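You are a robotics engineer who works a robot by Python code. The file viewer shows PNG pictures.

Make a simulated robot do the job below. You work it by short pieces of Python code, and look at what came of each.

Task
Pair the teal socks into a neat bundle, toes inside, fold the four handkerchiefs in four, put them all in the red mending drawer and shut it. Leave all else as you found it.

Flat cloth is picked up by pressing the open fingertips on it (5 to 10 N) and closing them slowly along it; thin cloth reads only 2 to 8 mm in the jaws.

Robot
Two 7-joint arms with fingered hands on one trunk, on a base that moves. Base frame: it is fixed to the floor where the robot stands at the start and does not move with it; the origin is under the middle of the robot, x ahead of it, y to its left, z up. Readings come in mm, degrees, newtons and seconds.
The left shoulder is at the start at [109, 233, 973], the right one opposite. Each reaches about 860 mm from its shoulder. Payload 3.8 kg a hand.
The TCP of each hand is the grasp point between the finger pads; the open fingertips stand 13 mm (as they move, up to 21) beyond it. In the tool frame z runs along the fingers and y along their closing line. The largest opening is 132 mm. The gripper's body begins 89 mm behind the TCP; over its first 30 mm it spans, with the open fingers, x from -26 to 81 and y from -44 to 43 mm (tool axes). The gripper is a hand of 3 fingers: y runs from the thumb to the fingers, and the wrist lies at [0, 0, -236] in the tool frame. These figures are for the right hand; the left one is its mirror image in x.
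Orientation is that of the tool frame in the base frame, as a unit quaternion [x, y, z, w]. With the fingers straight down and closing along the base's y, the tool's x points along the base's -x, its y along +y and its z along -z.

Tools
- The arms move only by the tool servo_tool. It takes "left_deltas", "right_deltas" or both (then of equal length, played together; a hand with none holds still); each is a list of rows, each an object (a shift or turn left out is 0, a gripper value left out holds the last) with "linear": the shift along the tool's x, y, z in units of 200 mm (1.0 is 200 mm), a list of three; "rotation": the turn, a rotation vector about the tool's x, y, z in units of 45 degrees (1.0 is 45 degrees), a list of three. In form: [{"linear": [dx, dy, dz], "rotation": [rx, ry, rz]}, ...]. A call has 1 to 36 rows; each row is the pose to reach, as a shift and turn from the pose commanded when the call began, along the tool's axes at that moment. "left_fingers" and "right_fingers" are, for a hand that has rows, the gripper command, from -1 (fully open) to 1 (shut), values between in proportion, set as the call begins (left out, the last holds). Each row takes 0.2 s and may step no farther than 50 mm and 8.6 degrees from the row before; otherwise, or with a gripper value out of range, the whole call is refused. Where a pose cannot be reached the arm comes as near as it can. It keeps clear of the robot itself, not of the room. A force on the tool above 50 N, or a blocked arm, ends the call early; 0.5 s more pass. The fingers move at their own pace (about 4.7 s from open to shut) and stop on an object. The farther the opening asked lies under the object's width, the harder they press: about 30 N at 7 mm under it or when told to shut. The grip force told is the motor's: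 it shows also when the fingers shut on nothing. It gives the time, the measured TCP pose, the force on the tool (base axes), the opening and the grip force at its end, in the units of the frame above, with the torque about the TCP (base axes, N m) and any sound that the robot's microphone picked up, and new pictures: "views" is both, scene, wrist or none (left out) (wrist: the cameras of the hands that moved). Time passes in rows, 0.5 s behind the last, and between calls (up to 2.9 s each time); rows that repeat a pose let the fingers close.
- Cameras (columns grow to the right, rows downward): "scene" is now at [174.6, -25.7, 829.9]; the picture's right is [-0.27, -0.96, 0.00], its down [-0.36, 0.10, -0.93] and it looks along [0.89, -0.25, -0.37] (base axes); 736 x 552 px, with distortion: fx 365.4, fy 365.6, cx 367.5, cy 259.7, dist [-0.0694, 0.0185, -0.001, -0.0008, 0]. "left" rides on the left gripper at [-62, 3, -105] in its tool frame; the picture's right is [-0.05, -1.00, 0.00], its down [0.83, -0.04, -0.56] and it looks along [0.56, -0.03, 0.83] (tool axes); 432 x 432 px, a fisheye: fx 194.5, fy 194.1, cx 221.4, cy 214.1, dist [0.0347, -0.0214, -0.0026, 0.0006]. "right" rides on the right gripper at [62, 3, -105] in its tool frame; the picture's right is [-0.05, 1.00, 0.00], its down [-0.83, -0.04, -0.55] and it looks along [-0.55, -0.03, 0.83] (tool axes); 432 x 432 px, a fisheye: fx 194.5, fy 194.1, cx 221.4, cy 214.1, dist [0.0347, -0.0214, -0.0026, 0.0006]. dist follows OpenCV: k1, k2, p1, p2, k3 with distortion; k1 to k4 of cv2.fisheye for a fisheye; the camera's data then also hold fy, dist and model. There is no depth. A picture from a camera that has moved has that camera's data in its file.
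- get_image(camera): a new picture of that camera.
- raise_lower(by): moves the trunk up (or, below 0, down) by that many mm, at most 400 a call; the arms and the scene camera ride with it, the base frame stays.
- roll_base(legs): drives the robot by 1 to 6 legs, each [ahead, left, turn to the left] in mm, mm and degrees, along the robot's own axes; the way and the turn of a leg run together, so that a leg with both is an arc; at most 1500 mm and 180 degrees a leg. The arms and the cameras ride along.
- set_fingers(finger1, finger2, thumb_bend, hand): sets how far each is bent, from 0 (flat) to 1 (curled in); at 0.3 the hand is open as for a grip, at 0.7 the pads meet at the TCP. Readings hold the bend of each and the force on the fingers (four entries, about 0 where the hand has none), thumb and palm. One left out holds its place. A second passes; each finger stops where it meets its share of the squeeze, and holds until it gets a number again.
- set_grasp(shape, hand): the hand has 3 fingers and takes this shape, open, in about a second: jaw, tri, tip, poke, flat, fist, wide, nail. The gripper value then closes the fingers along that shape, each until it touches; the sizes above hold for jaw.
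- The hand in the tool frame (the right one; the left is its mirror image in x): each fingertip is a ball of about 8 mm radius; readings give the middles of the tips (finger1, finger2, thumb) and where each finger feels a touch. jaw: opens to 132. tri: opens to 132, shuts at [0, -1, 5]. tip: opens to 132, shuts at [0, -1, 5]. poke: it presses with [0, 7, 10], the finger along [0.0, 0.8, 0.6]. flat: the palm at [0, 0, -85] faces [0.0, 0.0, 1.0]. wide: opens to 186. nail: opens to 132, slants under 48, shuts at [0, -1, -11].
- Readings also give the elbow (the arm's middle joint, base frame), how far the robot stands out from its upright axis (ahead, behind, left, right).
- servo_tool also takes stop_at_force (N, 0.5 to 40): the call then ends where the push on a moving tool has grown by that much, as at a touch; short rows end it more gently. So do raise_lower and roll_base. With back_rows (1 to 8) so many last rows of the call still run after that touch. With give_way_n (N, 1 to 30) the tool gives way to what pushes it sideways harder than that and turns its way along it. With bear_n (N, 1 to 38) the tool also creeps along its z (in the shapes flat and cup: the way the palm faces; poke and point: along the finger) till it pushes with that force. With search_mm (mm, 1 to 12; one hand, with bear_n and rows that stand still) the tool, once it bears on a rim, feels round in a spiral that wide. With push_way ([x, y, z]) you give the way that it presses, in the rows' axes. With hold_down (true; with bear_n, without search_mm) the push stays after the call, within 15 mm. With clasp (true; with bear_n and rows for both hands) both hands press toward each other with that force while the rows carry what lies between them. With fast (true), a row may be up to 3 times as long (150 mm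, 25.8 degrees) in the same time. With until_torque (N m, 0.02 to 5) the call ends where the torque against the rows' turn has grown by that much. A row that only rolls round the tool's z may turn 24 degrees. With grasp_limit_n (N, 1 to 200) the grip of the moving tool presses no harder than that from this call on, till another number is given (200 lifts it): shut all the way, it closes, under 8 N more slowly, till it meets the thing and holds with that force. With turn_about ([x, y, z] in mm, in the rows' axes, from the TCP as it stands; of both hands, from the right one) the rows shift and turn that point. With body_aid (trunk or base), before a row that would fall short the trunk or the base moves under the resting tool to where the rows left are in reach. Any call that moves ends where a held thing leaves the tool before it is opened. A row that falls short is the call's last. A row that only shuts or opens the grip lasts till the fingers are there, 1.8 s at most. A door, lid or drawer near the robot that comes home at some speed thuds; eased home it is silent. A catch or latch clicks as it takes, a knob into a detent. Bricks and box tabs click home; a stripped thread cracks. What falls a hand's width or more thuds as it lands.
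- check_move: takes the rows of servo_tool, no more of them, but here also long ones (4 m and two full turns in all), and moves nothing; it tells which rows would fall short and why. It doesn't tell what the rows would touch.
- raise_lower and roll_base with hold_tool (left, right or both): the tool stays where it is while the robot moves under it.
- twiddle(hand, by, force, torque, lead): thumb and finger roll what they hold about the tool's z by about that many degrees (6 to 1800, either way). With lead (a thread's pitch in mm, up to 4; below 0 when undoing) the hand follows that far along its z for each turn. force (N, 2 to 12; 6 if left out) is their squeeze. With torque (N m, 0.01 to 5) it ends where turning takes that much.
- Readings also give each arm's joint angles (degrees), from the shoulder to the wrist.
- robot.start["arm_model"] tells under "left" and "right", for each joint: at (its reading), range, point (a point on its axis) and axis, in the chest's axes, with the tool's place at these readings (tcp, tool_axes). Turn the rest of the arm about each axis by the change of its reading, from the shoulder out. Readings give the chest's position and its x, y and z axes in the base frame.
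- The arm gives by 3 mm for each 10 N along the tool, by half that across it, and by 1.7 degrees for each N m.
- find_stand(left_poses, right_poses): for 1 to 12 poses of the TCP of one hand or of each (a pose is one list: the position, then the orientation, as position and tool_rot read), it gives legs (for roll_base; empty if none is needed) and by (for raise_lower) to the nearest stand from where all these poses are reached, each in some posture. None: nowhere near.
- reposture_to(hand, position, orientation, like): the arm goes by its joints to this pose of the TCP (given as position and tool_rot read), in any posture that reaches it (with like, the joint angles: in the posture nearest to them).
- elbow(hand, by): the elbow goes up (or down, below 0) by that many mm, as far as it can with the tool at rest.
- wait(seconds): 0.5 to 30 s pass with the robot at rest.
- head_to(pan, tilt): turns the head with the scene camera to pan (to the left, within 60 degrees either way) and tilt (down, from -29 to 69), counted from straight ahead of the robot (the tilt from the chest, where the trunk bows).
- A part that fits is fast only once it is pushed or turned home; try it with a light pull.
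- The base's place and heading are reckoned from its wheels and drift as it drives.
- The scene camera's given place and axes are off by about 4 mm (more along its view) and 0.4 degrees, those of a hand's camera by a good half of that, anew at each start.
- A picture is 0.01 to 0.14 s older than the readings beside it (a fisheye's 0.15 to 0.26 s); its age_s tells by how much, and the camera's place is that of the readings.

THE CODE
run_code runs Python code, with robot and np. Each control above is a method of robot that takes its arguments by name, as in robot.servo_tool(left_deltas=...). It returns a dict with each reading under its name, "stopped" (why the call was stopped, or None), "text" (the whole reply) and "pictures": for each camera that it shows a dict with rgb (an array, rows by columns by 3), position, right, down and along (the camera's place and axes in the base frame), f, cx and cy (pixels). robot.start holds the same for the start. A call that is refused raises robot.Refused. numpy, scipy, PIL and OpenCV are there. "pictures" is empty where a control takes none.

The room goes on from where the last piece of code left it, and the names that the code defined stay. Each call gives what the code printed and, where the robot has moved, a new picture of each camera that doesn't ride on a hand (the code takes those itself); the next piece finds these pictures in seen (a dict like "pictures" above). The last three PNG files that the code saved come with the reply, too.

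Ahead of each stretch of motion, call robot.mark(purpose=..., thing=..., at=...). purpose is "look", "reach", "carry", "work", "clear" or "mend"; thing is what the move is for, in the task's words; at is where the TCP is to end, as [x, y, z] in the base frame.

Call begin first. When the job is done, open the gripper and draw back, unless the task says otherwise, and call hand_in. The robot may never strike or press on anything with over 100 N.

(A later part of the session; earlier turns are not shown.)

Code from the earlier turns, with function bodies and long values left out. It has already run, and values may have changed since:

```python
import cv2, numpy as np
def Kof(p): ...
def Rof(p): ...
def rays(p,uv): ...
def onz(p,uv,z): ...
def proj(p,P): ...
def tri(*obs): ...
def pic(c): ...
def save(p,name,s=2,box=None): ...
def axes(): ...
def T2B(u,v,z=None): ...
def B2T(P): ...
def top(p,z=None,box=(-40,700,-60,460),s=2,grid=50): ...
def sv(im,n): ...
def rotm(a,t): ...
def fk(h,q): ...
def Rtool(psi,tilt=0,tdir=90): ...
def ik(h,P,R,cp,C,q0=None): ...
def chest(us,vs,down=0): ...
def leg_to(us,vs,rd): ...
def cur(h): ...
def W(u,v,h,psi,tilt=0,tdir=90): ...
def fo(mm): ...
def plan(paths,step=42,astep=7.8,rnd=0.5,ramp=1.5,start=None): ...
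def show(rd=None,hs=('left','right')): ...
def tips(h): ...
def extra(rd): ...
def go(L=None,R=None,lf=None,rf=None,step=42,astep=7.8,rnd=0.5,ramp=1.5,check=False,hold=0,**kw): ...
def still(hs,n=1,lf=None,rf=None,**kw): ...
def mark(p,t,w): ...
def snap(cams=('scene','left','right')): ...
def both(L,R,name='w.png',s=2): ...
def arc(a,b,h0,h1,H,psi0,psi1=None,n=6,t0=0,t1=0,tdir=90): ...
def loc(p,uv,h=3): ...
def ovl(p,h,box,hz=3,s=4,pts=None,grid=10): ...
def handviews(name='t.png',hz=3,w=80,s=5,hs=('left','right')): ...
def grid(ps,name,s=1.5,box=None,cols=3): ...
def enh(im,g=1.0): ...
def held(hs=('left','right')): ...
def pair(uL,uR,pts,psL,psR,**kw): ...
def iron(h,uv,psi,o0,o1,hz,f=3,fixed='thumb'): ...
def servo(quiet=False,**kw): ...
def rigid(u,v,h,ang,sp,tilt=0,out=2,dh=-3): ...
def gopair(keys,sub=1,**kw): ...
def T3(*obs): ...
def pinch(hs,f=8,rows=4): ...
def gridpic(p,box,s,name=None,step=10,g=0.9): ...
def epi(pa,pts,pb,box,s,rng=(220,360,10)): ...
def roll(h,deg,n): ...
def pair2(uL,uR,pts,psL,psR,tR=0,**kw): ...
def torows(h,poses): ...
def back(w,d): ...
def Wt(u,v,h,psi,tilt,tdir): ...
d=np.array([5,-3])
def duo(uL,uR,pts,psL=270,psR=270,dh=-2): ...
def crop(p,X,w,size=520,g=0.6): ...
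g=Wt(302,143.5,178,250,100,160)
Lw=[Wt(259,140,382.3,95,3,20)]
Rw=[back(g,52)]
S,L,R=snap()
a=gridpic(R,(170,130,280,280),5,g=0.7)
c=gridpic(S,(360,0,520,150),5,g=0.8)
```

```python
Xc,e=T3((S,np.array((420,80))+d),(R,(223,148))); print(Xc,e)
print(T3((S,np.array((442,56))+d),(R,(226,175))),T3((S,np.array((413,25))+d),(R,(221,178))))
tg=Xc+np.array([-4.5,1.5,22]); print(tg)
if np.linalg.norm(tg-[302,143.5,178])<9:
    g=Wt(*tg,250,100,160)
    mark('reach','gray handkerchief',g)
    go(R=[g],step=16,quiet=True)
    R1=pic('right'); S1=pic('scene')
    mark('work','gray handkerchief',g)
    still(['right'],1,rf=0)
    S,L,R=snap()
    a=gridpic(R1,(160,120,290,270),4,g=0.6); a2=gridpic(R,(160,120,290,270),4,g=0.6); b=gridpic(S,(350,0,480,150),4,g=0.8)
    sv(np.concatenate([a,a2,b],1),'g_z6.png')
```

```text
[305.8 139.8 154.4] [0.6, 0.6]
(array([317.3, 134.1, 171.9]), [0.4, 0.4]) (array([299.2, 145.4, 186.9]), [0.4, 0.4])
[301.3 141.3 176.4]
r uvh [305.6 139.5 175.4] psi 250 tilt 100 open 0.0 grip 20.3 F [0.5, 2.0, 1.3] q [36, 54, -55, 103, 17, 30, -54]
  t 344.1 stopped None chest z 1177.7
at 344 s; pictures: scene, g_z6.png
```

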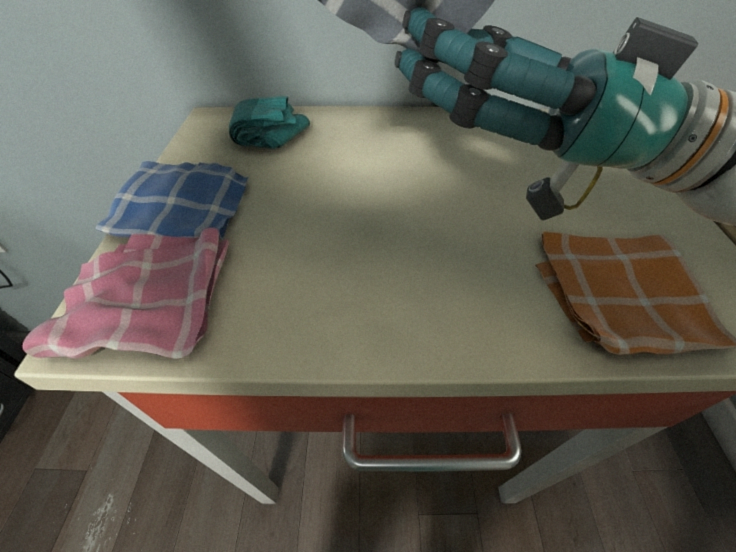

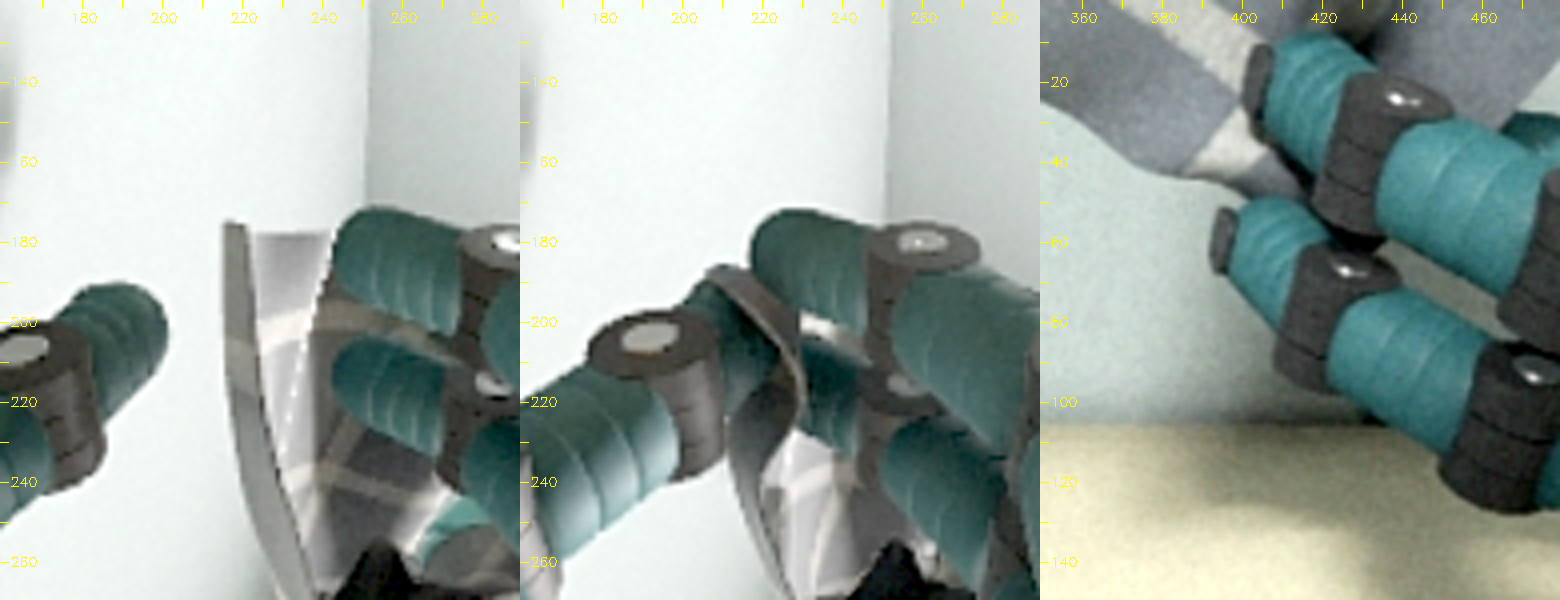

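```python
Lw=[Wt(225,137,350,100,15,5),Wt(200,128,285,110,35,0),Wt(240,122,225,120,55,0)]
Rw=[Wt(345,132,220,257,66,167),Wt(372,122,290,264,28,174),Wt(385,115,352,270,10,0)]
c=go(L=Lw,R=Rw,step=32,check=True)
if 'every row is in reach' in c['text']:
    mark('carry','gray handkerchief',Rw[-1])
    go(L=Lw,R=Rw,step=32); held()
    Lw=[Wt(237,122,224,120,55,0),Wt(205,120,212,165,62,0),Wt(195,116,190,220,68,0),Wt(210,114,165,270,74,0)]
    c=go(L=Lw,step=[1.6,26,30,30],astep=16,check=True)
    if 'every row is in reach' in c['text']:
        mark('reach','gray handkerchief',Lw[-1])
        go(L=Lw,step=[1.6,26,30,30],astep=16,lf=26,fast=True); held(['right'])
```

```text
16 rows: every row is in reach
left fingertips at the last pose, as now bent (base frame): [[617.0, -79.0, 1009.0], [602.0, -70.0, 993.0], [601.0, -79.0, 1007.0]]
right fingertips at the last pose, as now bent (base frame): [[639.0, -231.0, 1132.0], [632.0, -208.0, 1127.0], [641.0, -218.0, 1131.0]]
l uvh [234.8 123.2 228.5] psi 108 tilt 55 open 0.0 grip 30.2 F [1.2, 0.5, 0.5] q [72, 66, -63, 112, -60, 42, -106]
r uvh [383.4 114.9 357.3] psi 270 tilt 10 open 0.0 grip 29.7 F [-0.2, -0.2, 0.7] q [148, 48, -121, 99, -46, 78, 56]
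  t 348.6 stopped None chest z 1177.6
13 rows: every row is in reach
left fingertips at the last pose, as now bent (base frame): [[584.0, -50.0, 931.0], [587.0, -56.0, 954.0], [596.0, -48.0, 943.0]]
l uvh [205.  114.  165.7] psi 270 tilt 74 open 27.0 grip 0.0 F [1.3, 0.7, 0.2] q [66, 69, -81, 105, -7, 35, -19]
  t 351.8 stopped None chest z 1177.6
at 352 s; pictures: scene
```

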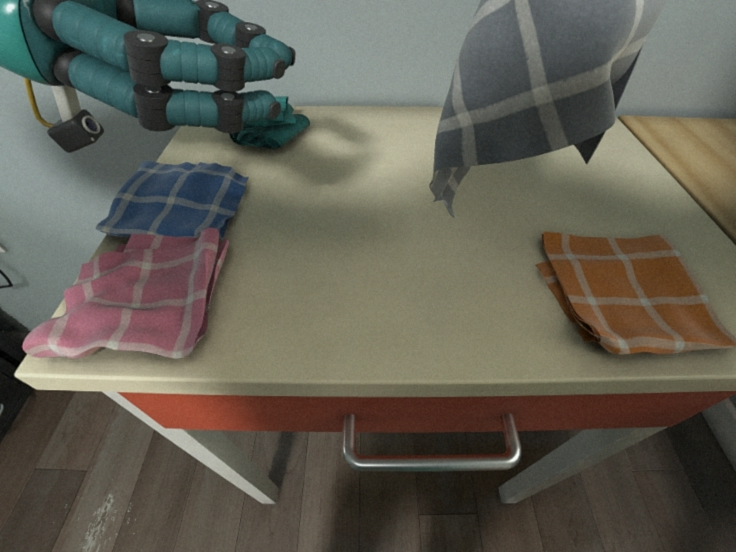

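```python
S,L,R=snap(); both(L,R,'g_both7.png'); gridpic(S,(380,0,700,280),4,'g_s7.png',g=0.7)
a=gridpic(L,(140,70,300,310),4,g=0.6); b=gridpic(R,(140,60,300,300),4,g=0.6); sv(np.concatenate([a,b],1),'g_z7.png')
```

```text
at 353 s; pictures: g_both7.png, g_s7.png, g_z7.png
```

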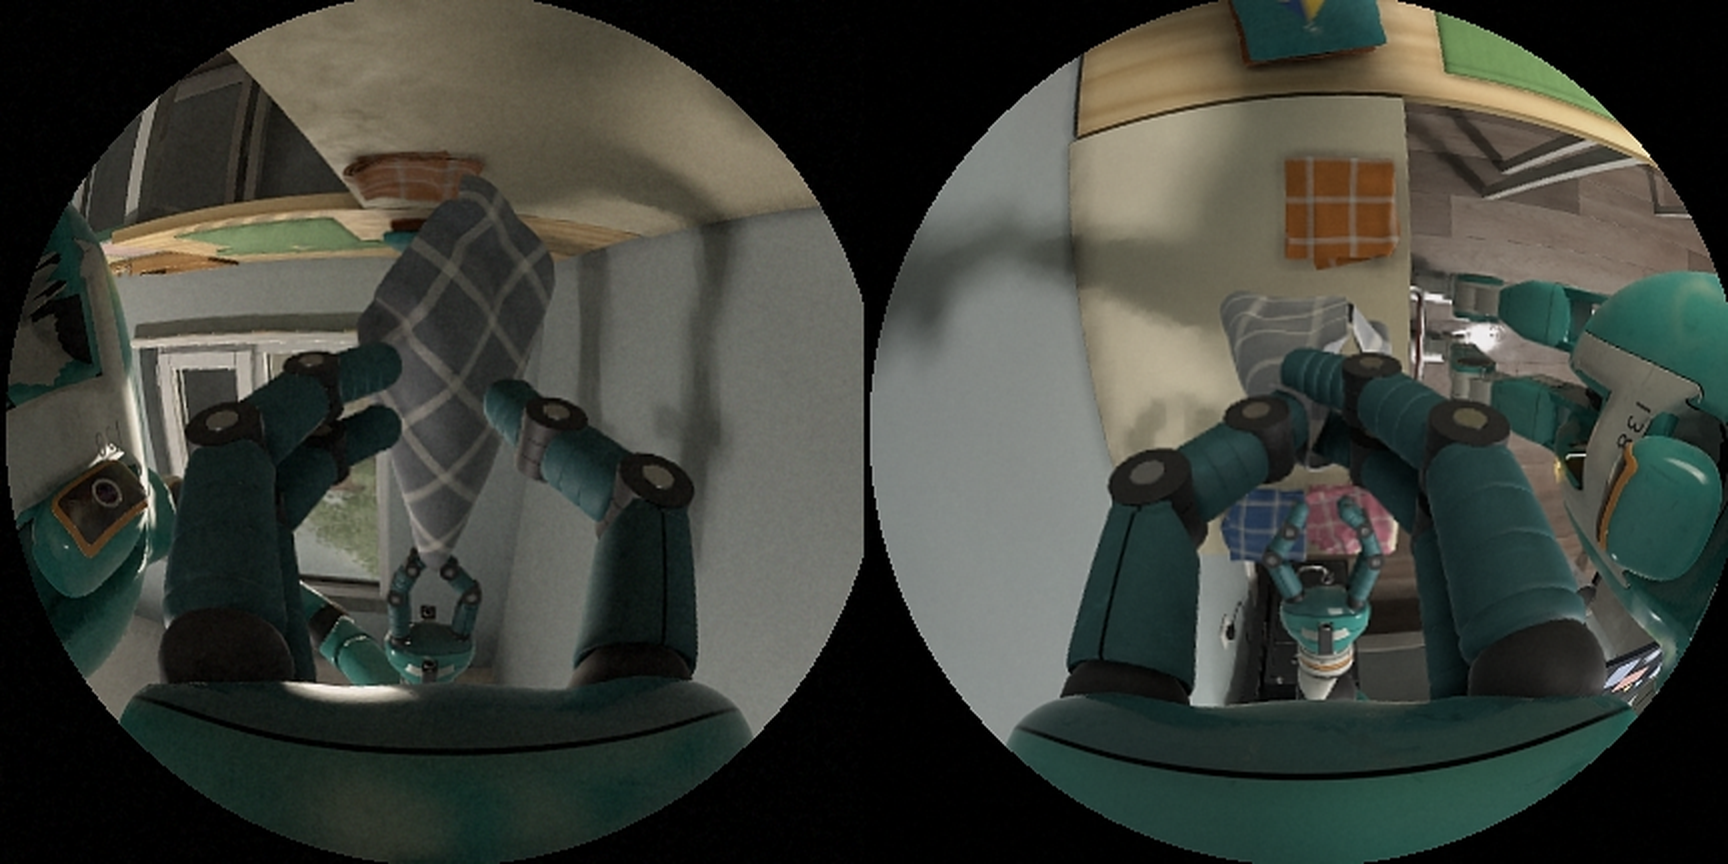

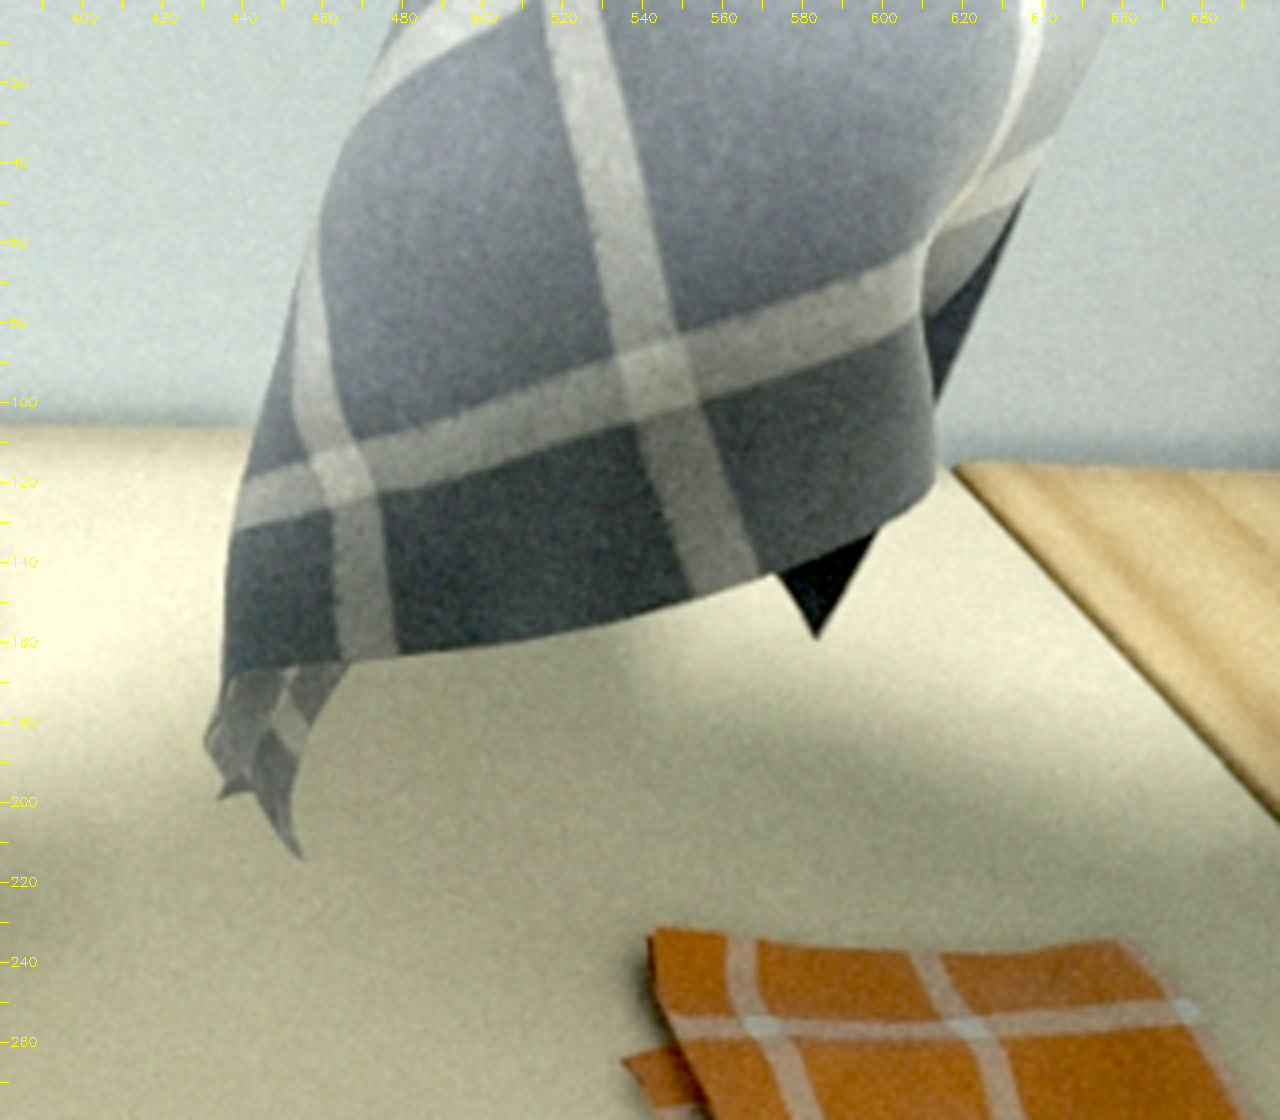

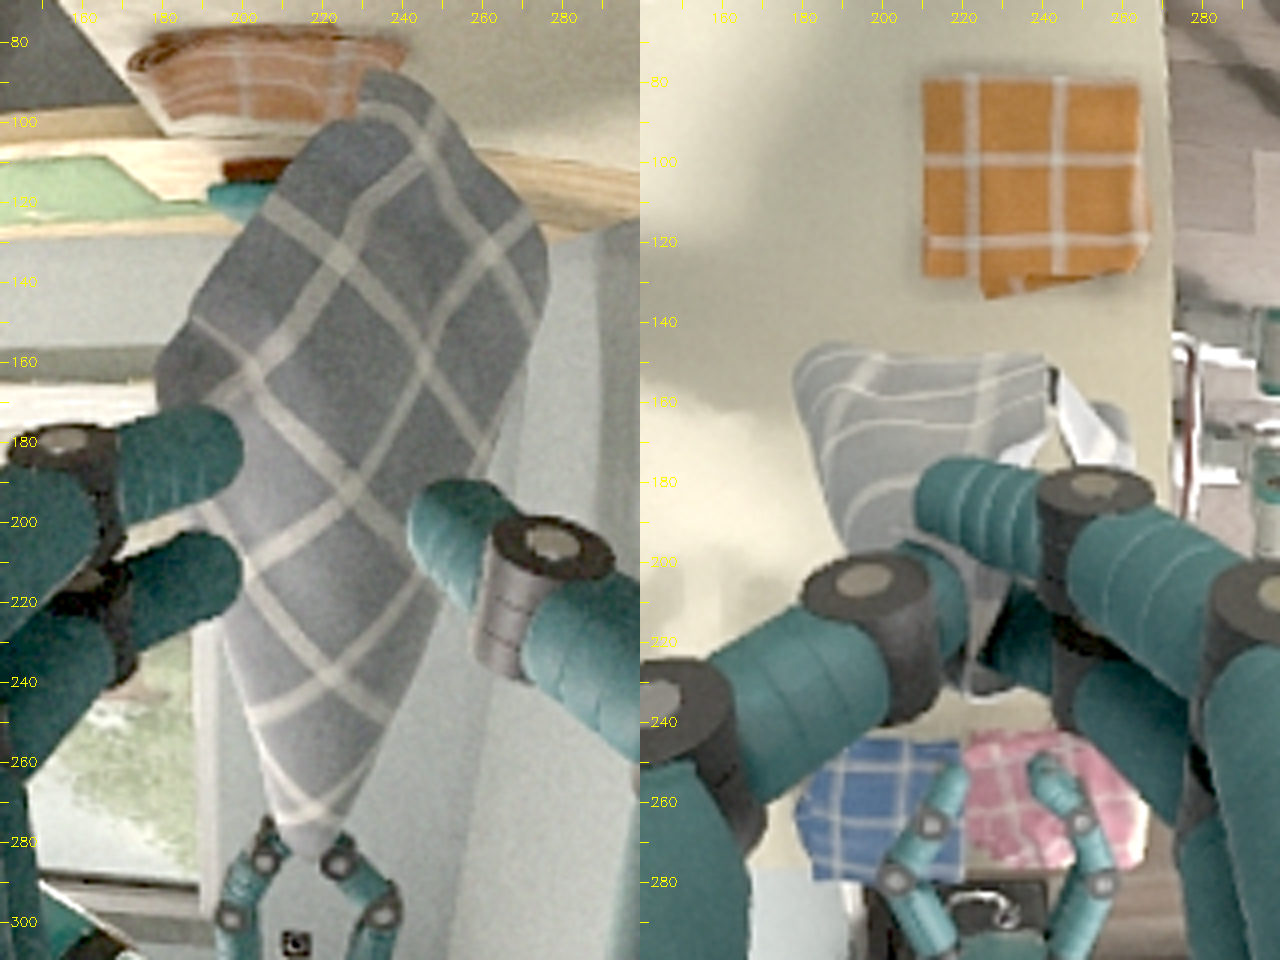

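```python
S_g7,R_g7,L_g7=S,R,L
a=gridpic(R,(210,135,275,200),12,g=0.9); b=gridpic(S,(560,0,690,170),780/170,g=0.6)
sv(np.concatenate([a[:780],b[:780]],1),'g_z8.png')
for n,s_,r_ in (('Z1',(583,158),(240,149)),('Z1b',(583,158),(243,152)),('Z2',(640,37),(244,152)),('Z2b',(640,37),(244,160)),('fold',(613,120),(260,163)),('fold2',(613,120),(262,170))):
    print(n,T3((S,np.array(s_)+d),(R,r_)))
print(T3((S,(613,120)),(L,(178,162))),T3((S,(437,166)),(L,(186,148))),T3((S,(455,214)),(L,(230,87))))
```

```text
Z1 (array([401.2,  84.1, 132.1]), [3.4, 3.4])
Z1b (array([396.7,  79. , 135.6]), [4.1, 4.1])
Z2 (array([401.7,  84.4, 199.9]), [2.5, 2.5])
Z2b (array([394.5,  82.1, 201.6]), [7.1, 7.1])
fold (array([383.8,  55.2, 172.1]), [5.7, 5.7])
fold2 (array([376.1,  50.5, 175.7]), [9.2, 9.2])
(array([389.8,  52.6, 158.9]), [9.9, 9.9]) (array([308.7,  73.7, 129.4]), [0.7, 0.7]) (array([341.4, 122.1,  46.6]), [1.8, 1.8])
at 353 s; pictures: g_z8.png
```

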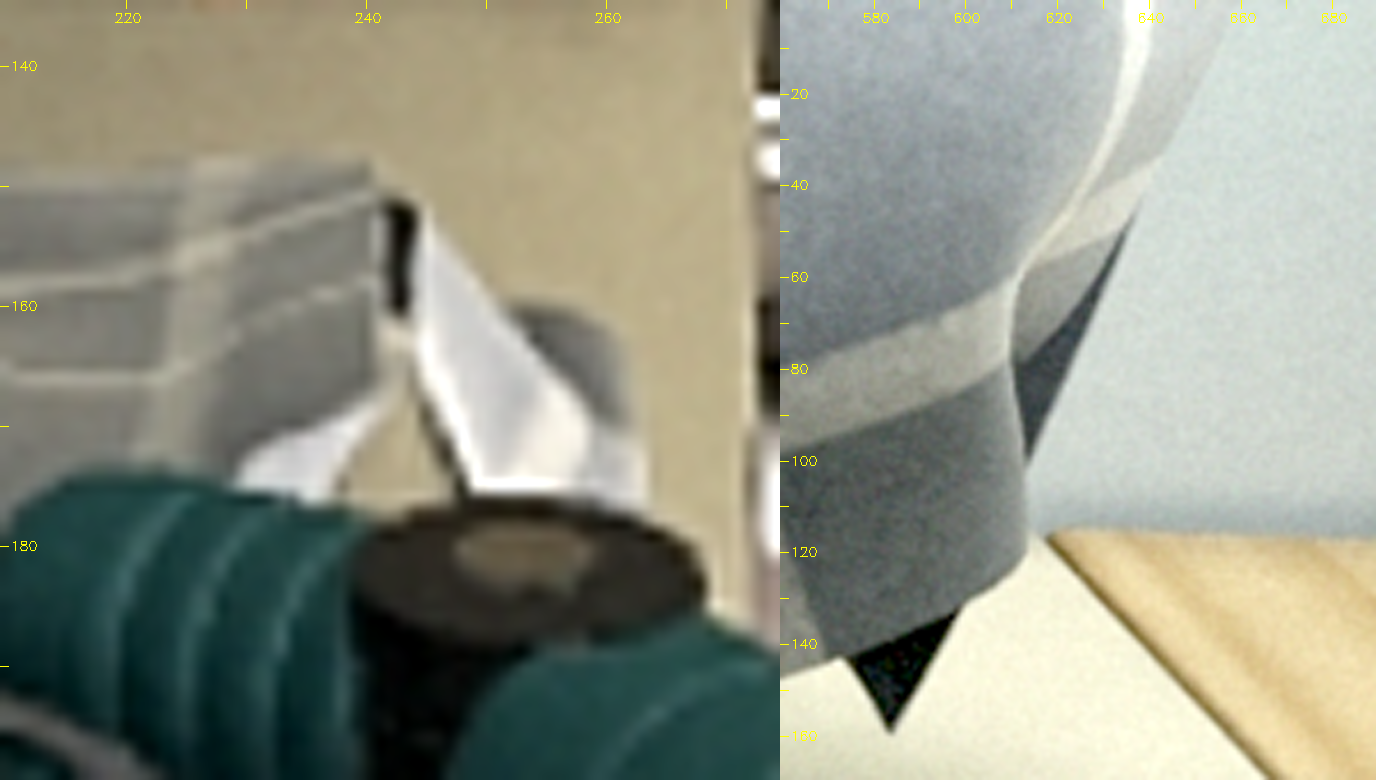

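```python
for (u,v,ps,tl) in ((410,150,305,58),(410,150,305,48),(420,150,320,55)):
    Rw=[Wt(u,v,350,ps,tl,ps-270)]
    pl=plan({'right':Rw}); cc=robot.check_move(right_deltas=torows('right',pl['right'])); print(u,v,ps,tl,cc['text'].split('\n')[0][:220])
```

```text
410 150 305 58 every row is in reach
410 150 305 48 every row is in reach
420 150 320 55 every row is in reach
at 356 s; pictures: scene
```

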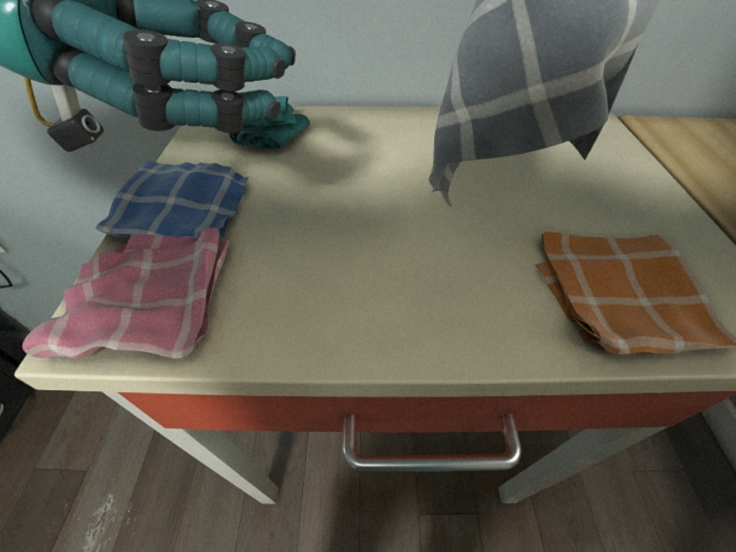

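```python
for (u,v,ps,tl) in ((420,150,270,55),(420,150,270,45),(430,130,255,45),(420,150,285,55),(420,150,240,40)):
    Rw=[Wt(u,v,350,ps,tl,ps-270)]
    pl=plan({'right':Rw}); cc=robot.check_move(right_deltas=torows('right',pl['right'])); print(u,v,ps,tl,cc['text'].split('\n')[0][:220])
```

```text
420 150 270 55 every row is in reach
420 150 270 45 every row is in reach
430 130 255 45 every row is in reach
420 150 285 55 every row is in reach
420 150 240 40 every row is in reach
at 358 s; pictures: scene
```

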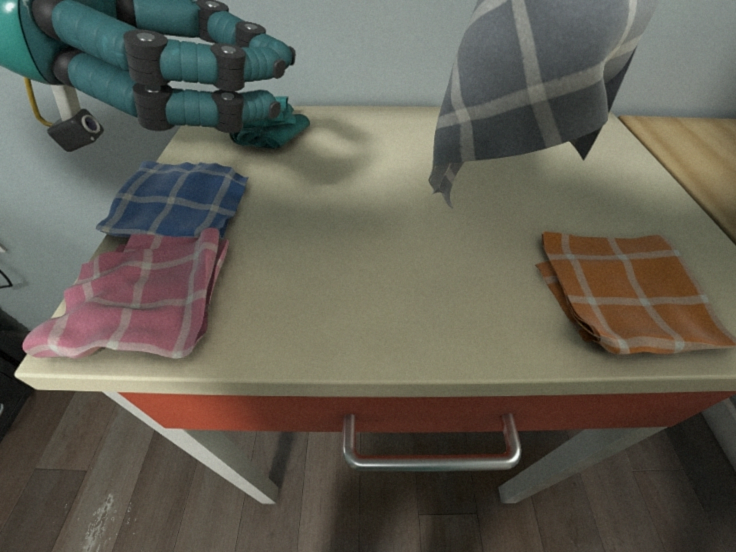

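```python
Rw=[Wt(405,150,350,268,55,-2)]
c=go(R=Rw,check=True)
if 'every row is in reach' in c['text']:
    mark('work','gray handkerchief',Rw[-1])
    go(R=Rw); held(['right'])
```

```text
8 rows: every row is in reach
right fingertips at the last pose, as now bent (base frame): [[679.0, -235.0, 1139.0], [673.0, -224.0, 1118.0], [680.0, -227.0, 1129.0]]
r uvh [401.5 150.2 353.4] psi 268 tilt 55 open 0.0 grip 29.7 F [0.2, -0.6, 0.2] q [143, 16, -131, 77, -56, 104, 56]
  t 359.6 stopped None chest z 1177.7
at 360 s; pictures: scene
```

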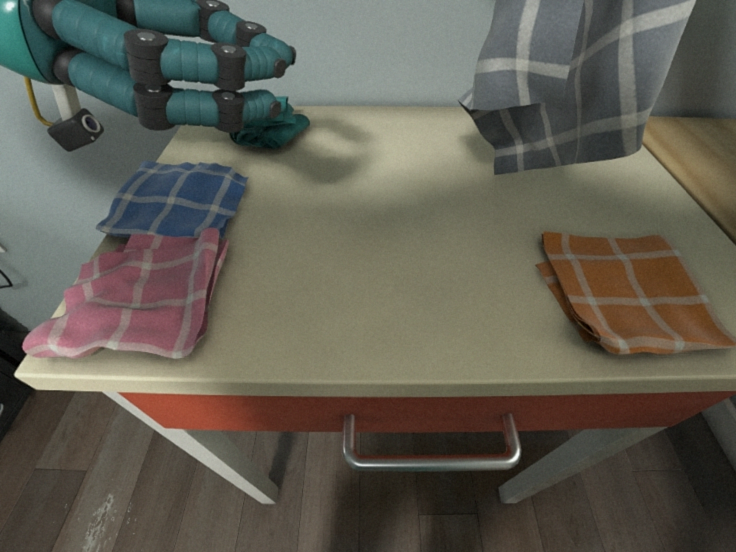

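```python
S,L,R=snap(); both(L,R,'g_both9.png'); gridpic(S,(380,0,700,280),4,'g_s9.png',g=0.7)
a=gridpic(L,(140,70,300,310),4,g=0.6); b=gridpic(R,(140,100,300,340),4,g=0.6); sv(np.concatenate([a,b],1),'g_z9.png')
```

```text
at 361 s; pictures: g_both9.png, g_s9.png, g_z9.png
```

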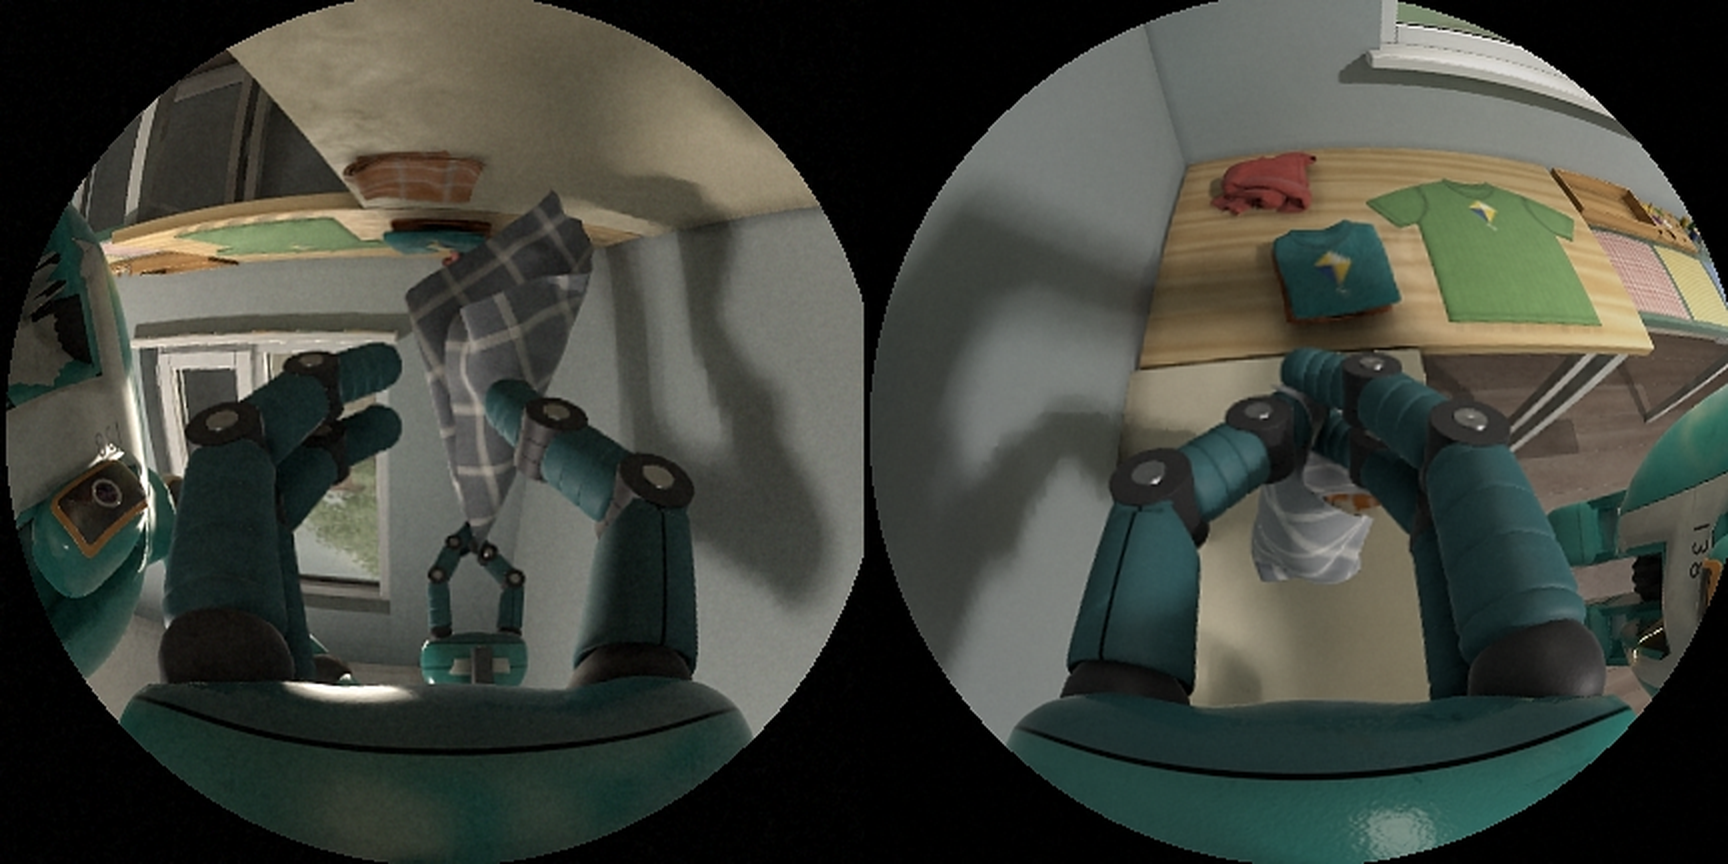

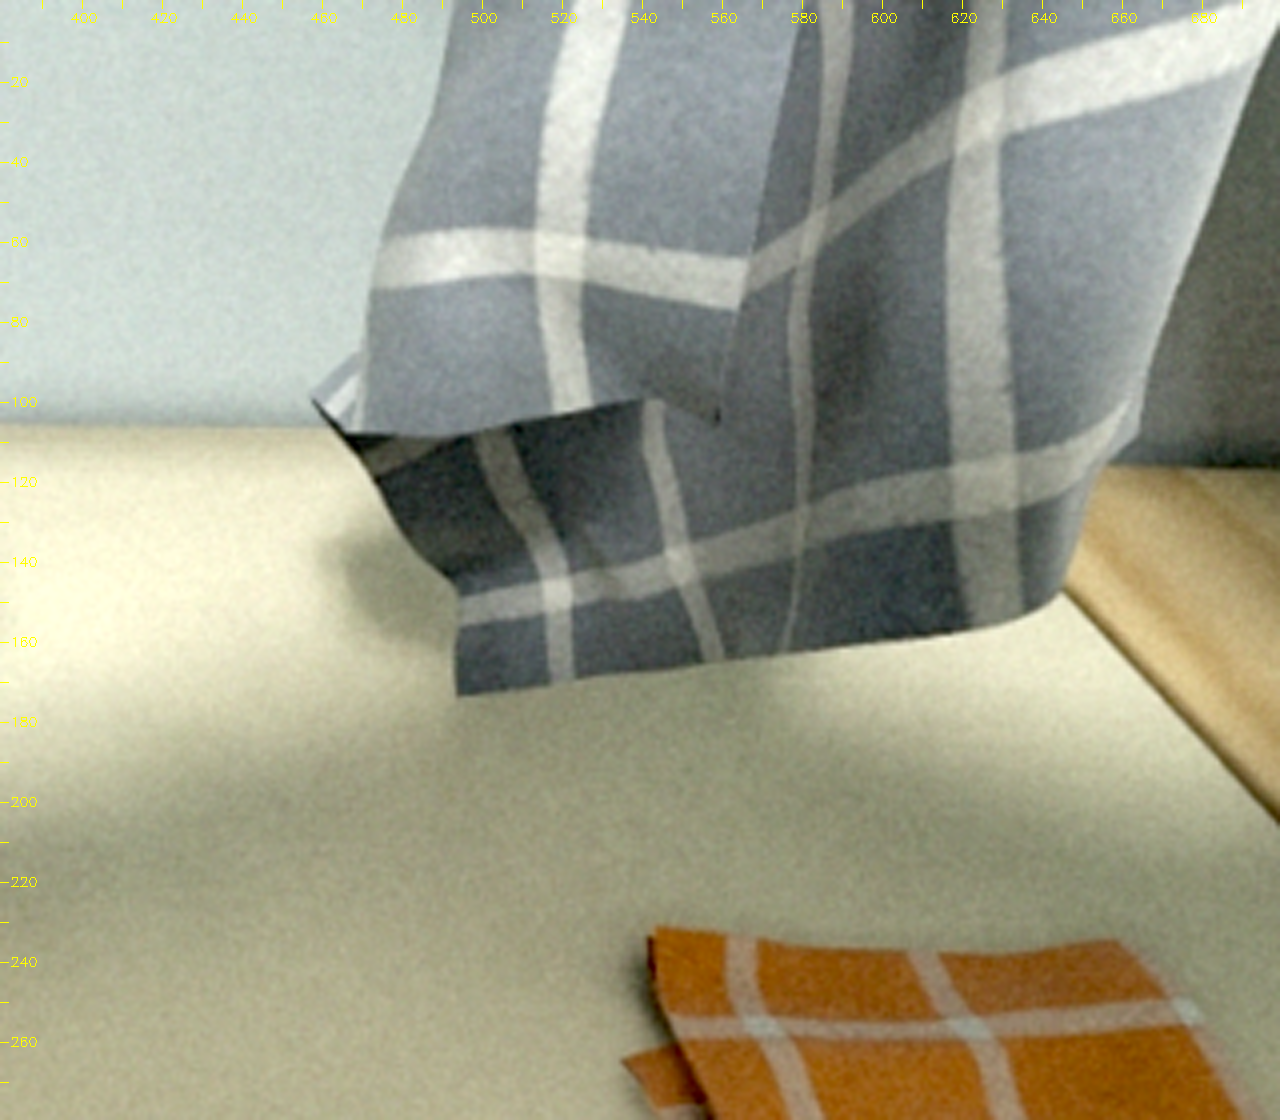

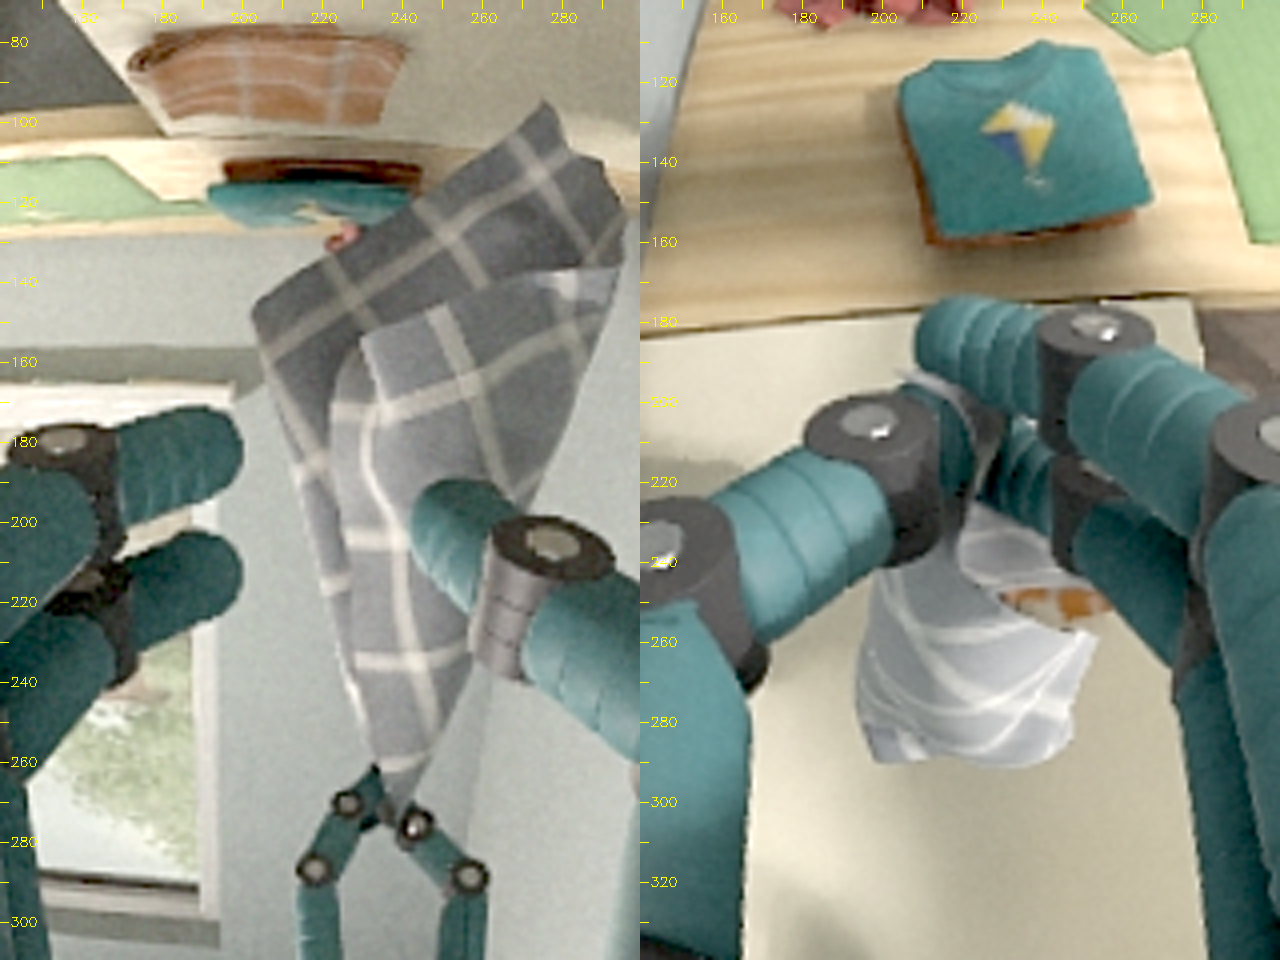

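```python
S_g9,L_g9,R_g9=S,L,R
dl=np.array([2.5,7])
print('Z2',T3((S,np.array((559,106))+dl),(L,(226,161))),T3((S,np.array((559,106))+d),(R,(254,259))))
print('edge s5',T3((S,np.array((565,70))+dl),(L,(222.5,173))))
print('cross',T3((S,np.array((519,63))+dl),(L,(232,172))),T3((S,np.array((519,63))+d),(R,(246,269))))
print('bottom stripe',T3((S,np.array((522,103))+dl),(L,(229,157))))
print('bend',T3((S,np.array((470,107))+dl),(L,(240,150))),T3((S,np.array((470,107))+dl),(L,(248,146))))
print('bottom',T3((S,np.array((494,173))+dl),(L,(275,95))),'Z1fold',T3((S,np.array((645,147))+dl),(L,(203,146))))
```

```text
Z2 (array([397.8, 121.4, 143.3]), [3.1, 3.1]) (array([391.5, 108.6, 152.6]), [0.8, 0.8])
edge s5 (array([391.9, 118.2, 164.9]), [0.0, 0.0])
cross (array([367.4, 131.8, 161.9]), [1.5, 1.5]) (array([370.4, 126.1, 171.5]), [5.5, 5.5])
bottom stripe (array([374.6, 126. , 139.2]), [0.0, 0.0])
bend (array([343.1, 138.3, 129.2]), [0.5, 0.5]) (array([346.5, 149.1, 123.5]), [1.0, 1.0])
bottom (array([400.3, 196.4,  30.2]), [0.6, 0.6]) Z1fold (array([445.9,  84.2, 126.5]), [5.0, 5.0])
at 361 s; pictures: none, as the robot has not moved
```

```python
def rot2(p,a): c,s=np.cos(np.radians(a)),np.sin(np.radians(a)); return np.array([c*p[0]-s*p[1],s*p[0]+c*p[1]])
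def chk(L=None,R=None,**kw):
    paths={h:x for h,x in (('left',L),('right',R)) if x}; pl=plan(paths,**kw)
    return robot.check_move(**{h+'_deltas':torows(h,pl[h]) for h in pl})['text'].split('\n')[0][:170]
for r,tl,(u,v) in ((-105,50,(390,100)),(-105,40,(390,100)),(-90,50,(390,100)),(-90,42,(390,100)),(-75,50,(390,110)),(-90,45,(390,60)),(-105,45,(390,60))):
    Rw=[Wt((405+u)/2,(150+v)/2,350,268+r/2,(55+tl)/2,-2+r/2),Wt(u,v,350,268+r,tl,-2+r)]
    print(r,tl,u,v,'R:',chk(R=Rw))
for az,(u,v) in ((45,(370,130)),(55,(365,125)),(65,(360,130)),(45,(370,90)),(55,(365,90))):
    g=Wt(u,v,157,270+az,72,az)
    print(az,u,v,'L:',chk(L=[back(g,60),g]))
```

```text
-105 50 390 100 R: right hand would fall short: row 6, 7, 8, 9, 10, 11, 12, 13, 14, 15, 16 (row 6: joint 3, 6 at its end (1 is at the shoulder); short by 3.0 mm and 9.0 degrees; another pos
-105 40 390 100 R: right hand would fall short: row 7, 8, 9, 10, 11, 12 (row 7: joint 3, 6 at its end (1 is at the shoulder); short by 3.0 mm and 8.0 degrees; another posture of the arm rea
-90 50 390 100 R: right hand would fall short: row 6, 7, 8, 9, 10, 11, 12, 13, 14 (row 6: joint 3, 6 at its end (1 is at the shoulder); short by 3.0 mm and 7.0 degrees; no clear posture re
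-90 42 390 100 R: right hand would fall short: row 7, 8, 9, 10, 11 (row 7: joint 3, 6 at its end (1 is at the shoulder); short by 3.0 mm and 7.0 degrees; another posture of the arm reaches
-75 50 390 110 R: right hand would fall short: row 6, 7, 8, 9, 10, 11, 12 (row 6: joint 3, 6 at its end (1 is at the shoulder); short by 3.0 mm and 7.0 degrees; no clear posture reaches th
-90 45 390 60 R: every row is in reach
-105 45 390 60 R: right hand would fall short: row 7, 8, 9, 10, 11 (row 7: joint 3, 6 at its end (1 is at the shoulder); short by 5.0 mm and 7.0 degrees; another posture of the arm reaches
45 370 130 L: every row is in reach
55 365 125 L: left hand would fall short: row 9 (row 9: the arm would meet the robot's body; short by 6.0 mm and 1.0 degrees; another posture of the arm reaches the last pose; with bod
65 360 130 L: left hand would fall short: row 9, 10, 11, 12 (row 9: the arm would meet the robot's body; short by 7.0 mm and 4.0 degrees; another posture of the arm reaches the last po
45 370 90 L: every row is in reach
55 365 90 L: left hand would fall short: row 9, 10, 11 (row 9: the arm would meet the robot's body; short by 17.0 mm and 4.0 degrees; the last pose is in reach with the trunk moved by
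at 365 s; pictures: scene
```

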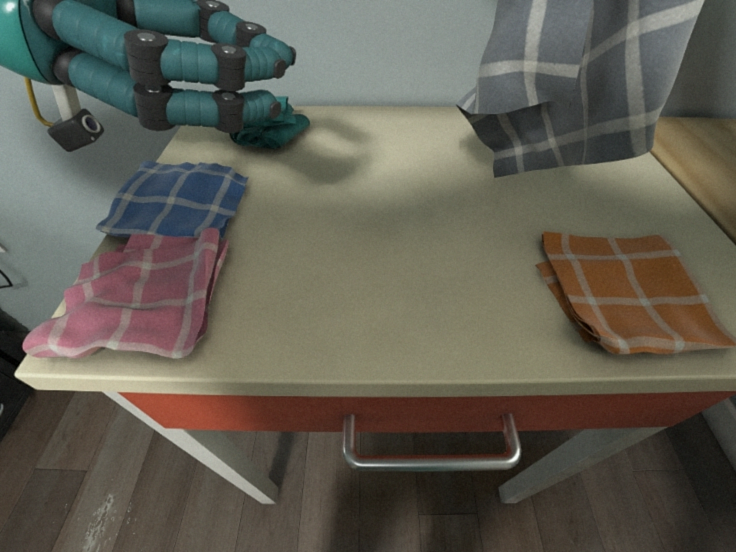

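```python
best=None
for r,tl,(u,v) in ((-102,42,(385,60)),(-97,43,(390,60)),(-90,45,(390,60))):
    Rw=[Wt((405+u)/2,(150+v)/2,350,268+r/2,(55+tl)/2,-2+r/2),Wt(u,v,350,268+r,tl,-2+r)]
    tg=np.array([u,v])+rot2((-25.7,-24.6),r)
    g=Wt(tg[0],tg[1],157,310,72,40)
    Lw=[Wt(245,75,168,290,73,20),back(g,90)]
    t=chk(L=Lw,R=Rw,astep=7); print(r,tl,tg,t)
    if 'every row' in t: best=(Lw,Rw,g); break
if best:
    mark('reach','gray handkerchief',g)
    go(L=Lw,R=Rw,astep=7); held(['right'])
```

```text
-102 42 [366.3  90.3] left hand would fall short: row 15, 16, 17 (row 15: joint 4 at its end (1 is at the shoulder); short by 6.0 mm and 2.0 degrees; the last pose is in reach with the trunk m
-97 43 [368.7  88.5] left hand would fall short: row 14, 15, 16 (row 14: joint 4 at its end (1 is at the shoulder); short by 7.0 mm and 2.0 degrees; the last pose is in reach with the trunk m
-90 45 [365.4  85.7] left hand would fall short: row 13, 14, 15 (row 13: joint 4 at its end (1 is at the shoulder); short by 8.0 mm and 2.0 degrees; the last pose is in reach with the trunk m
at 365 s; pictures: scene
```

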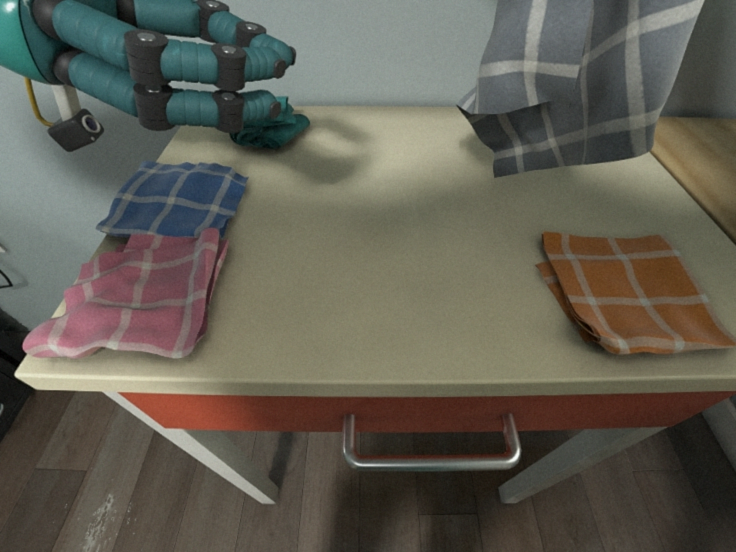

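```python
S,L,R=snap(); both(L,R,'g_both10.png'); gridpic(S,(400,0,736,280),4,'g_s10.png',g=0.7)
gridpic(L,(140,70,320,290),5,'g_z10.png',g=0.6); print(np.round(tips('left'),1))
```

```text
[[206.8  93.  153.1]
 [214.1  93.3 176.4]
 [209.9 136.2 164.8]]
at 365 s; pictures: g_both10.png, g_s10.png, g_z10.png
```

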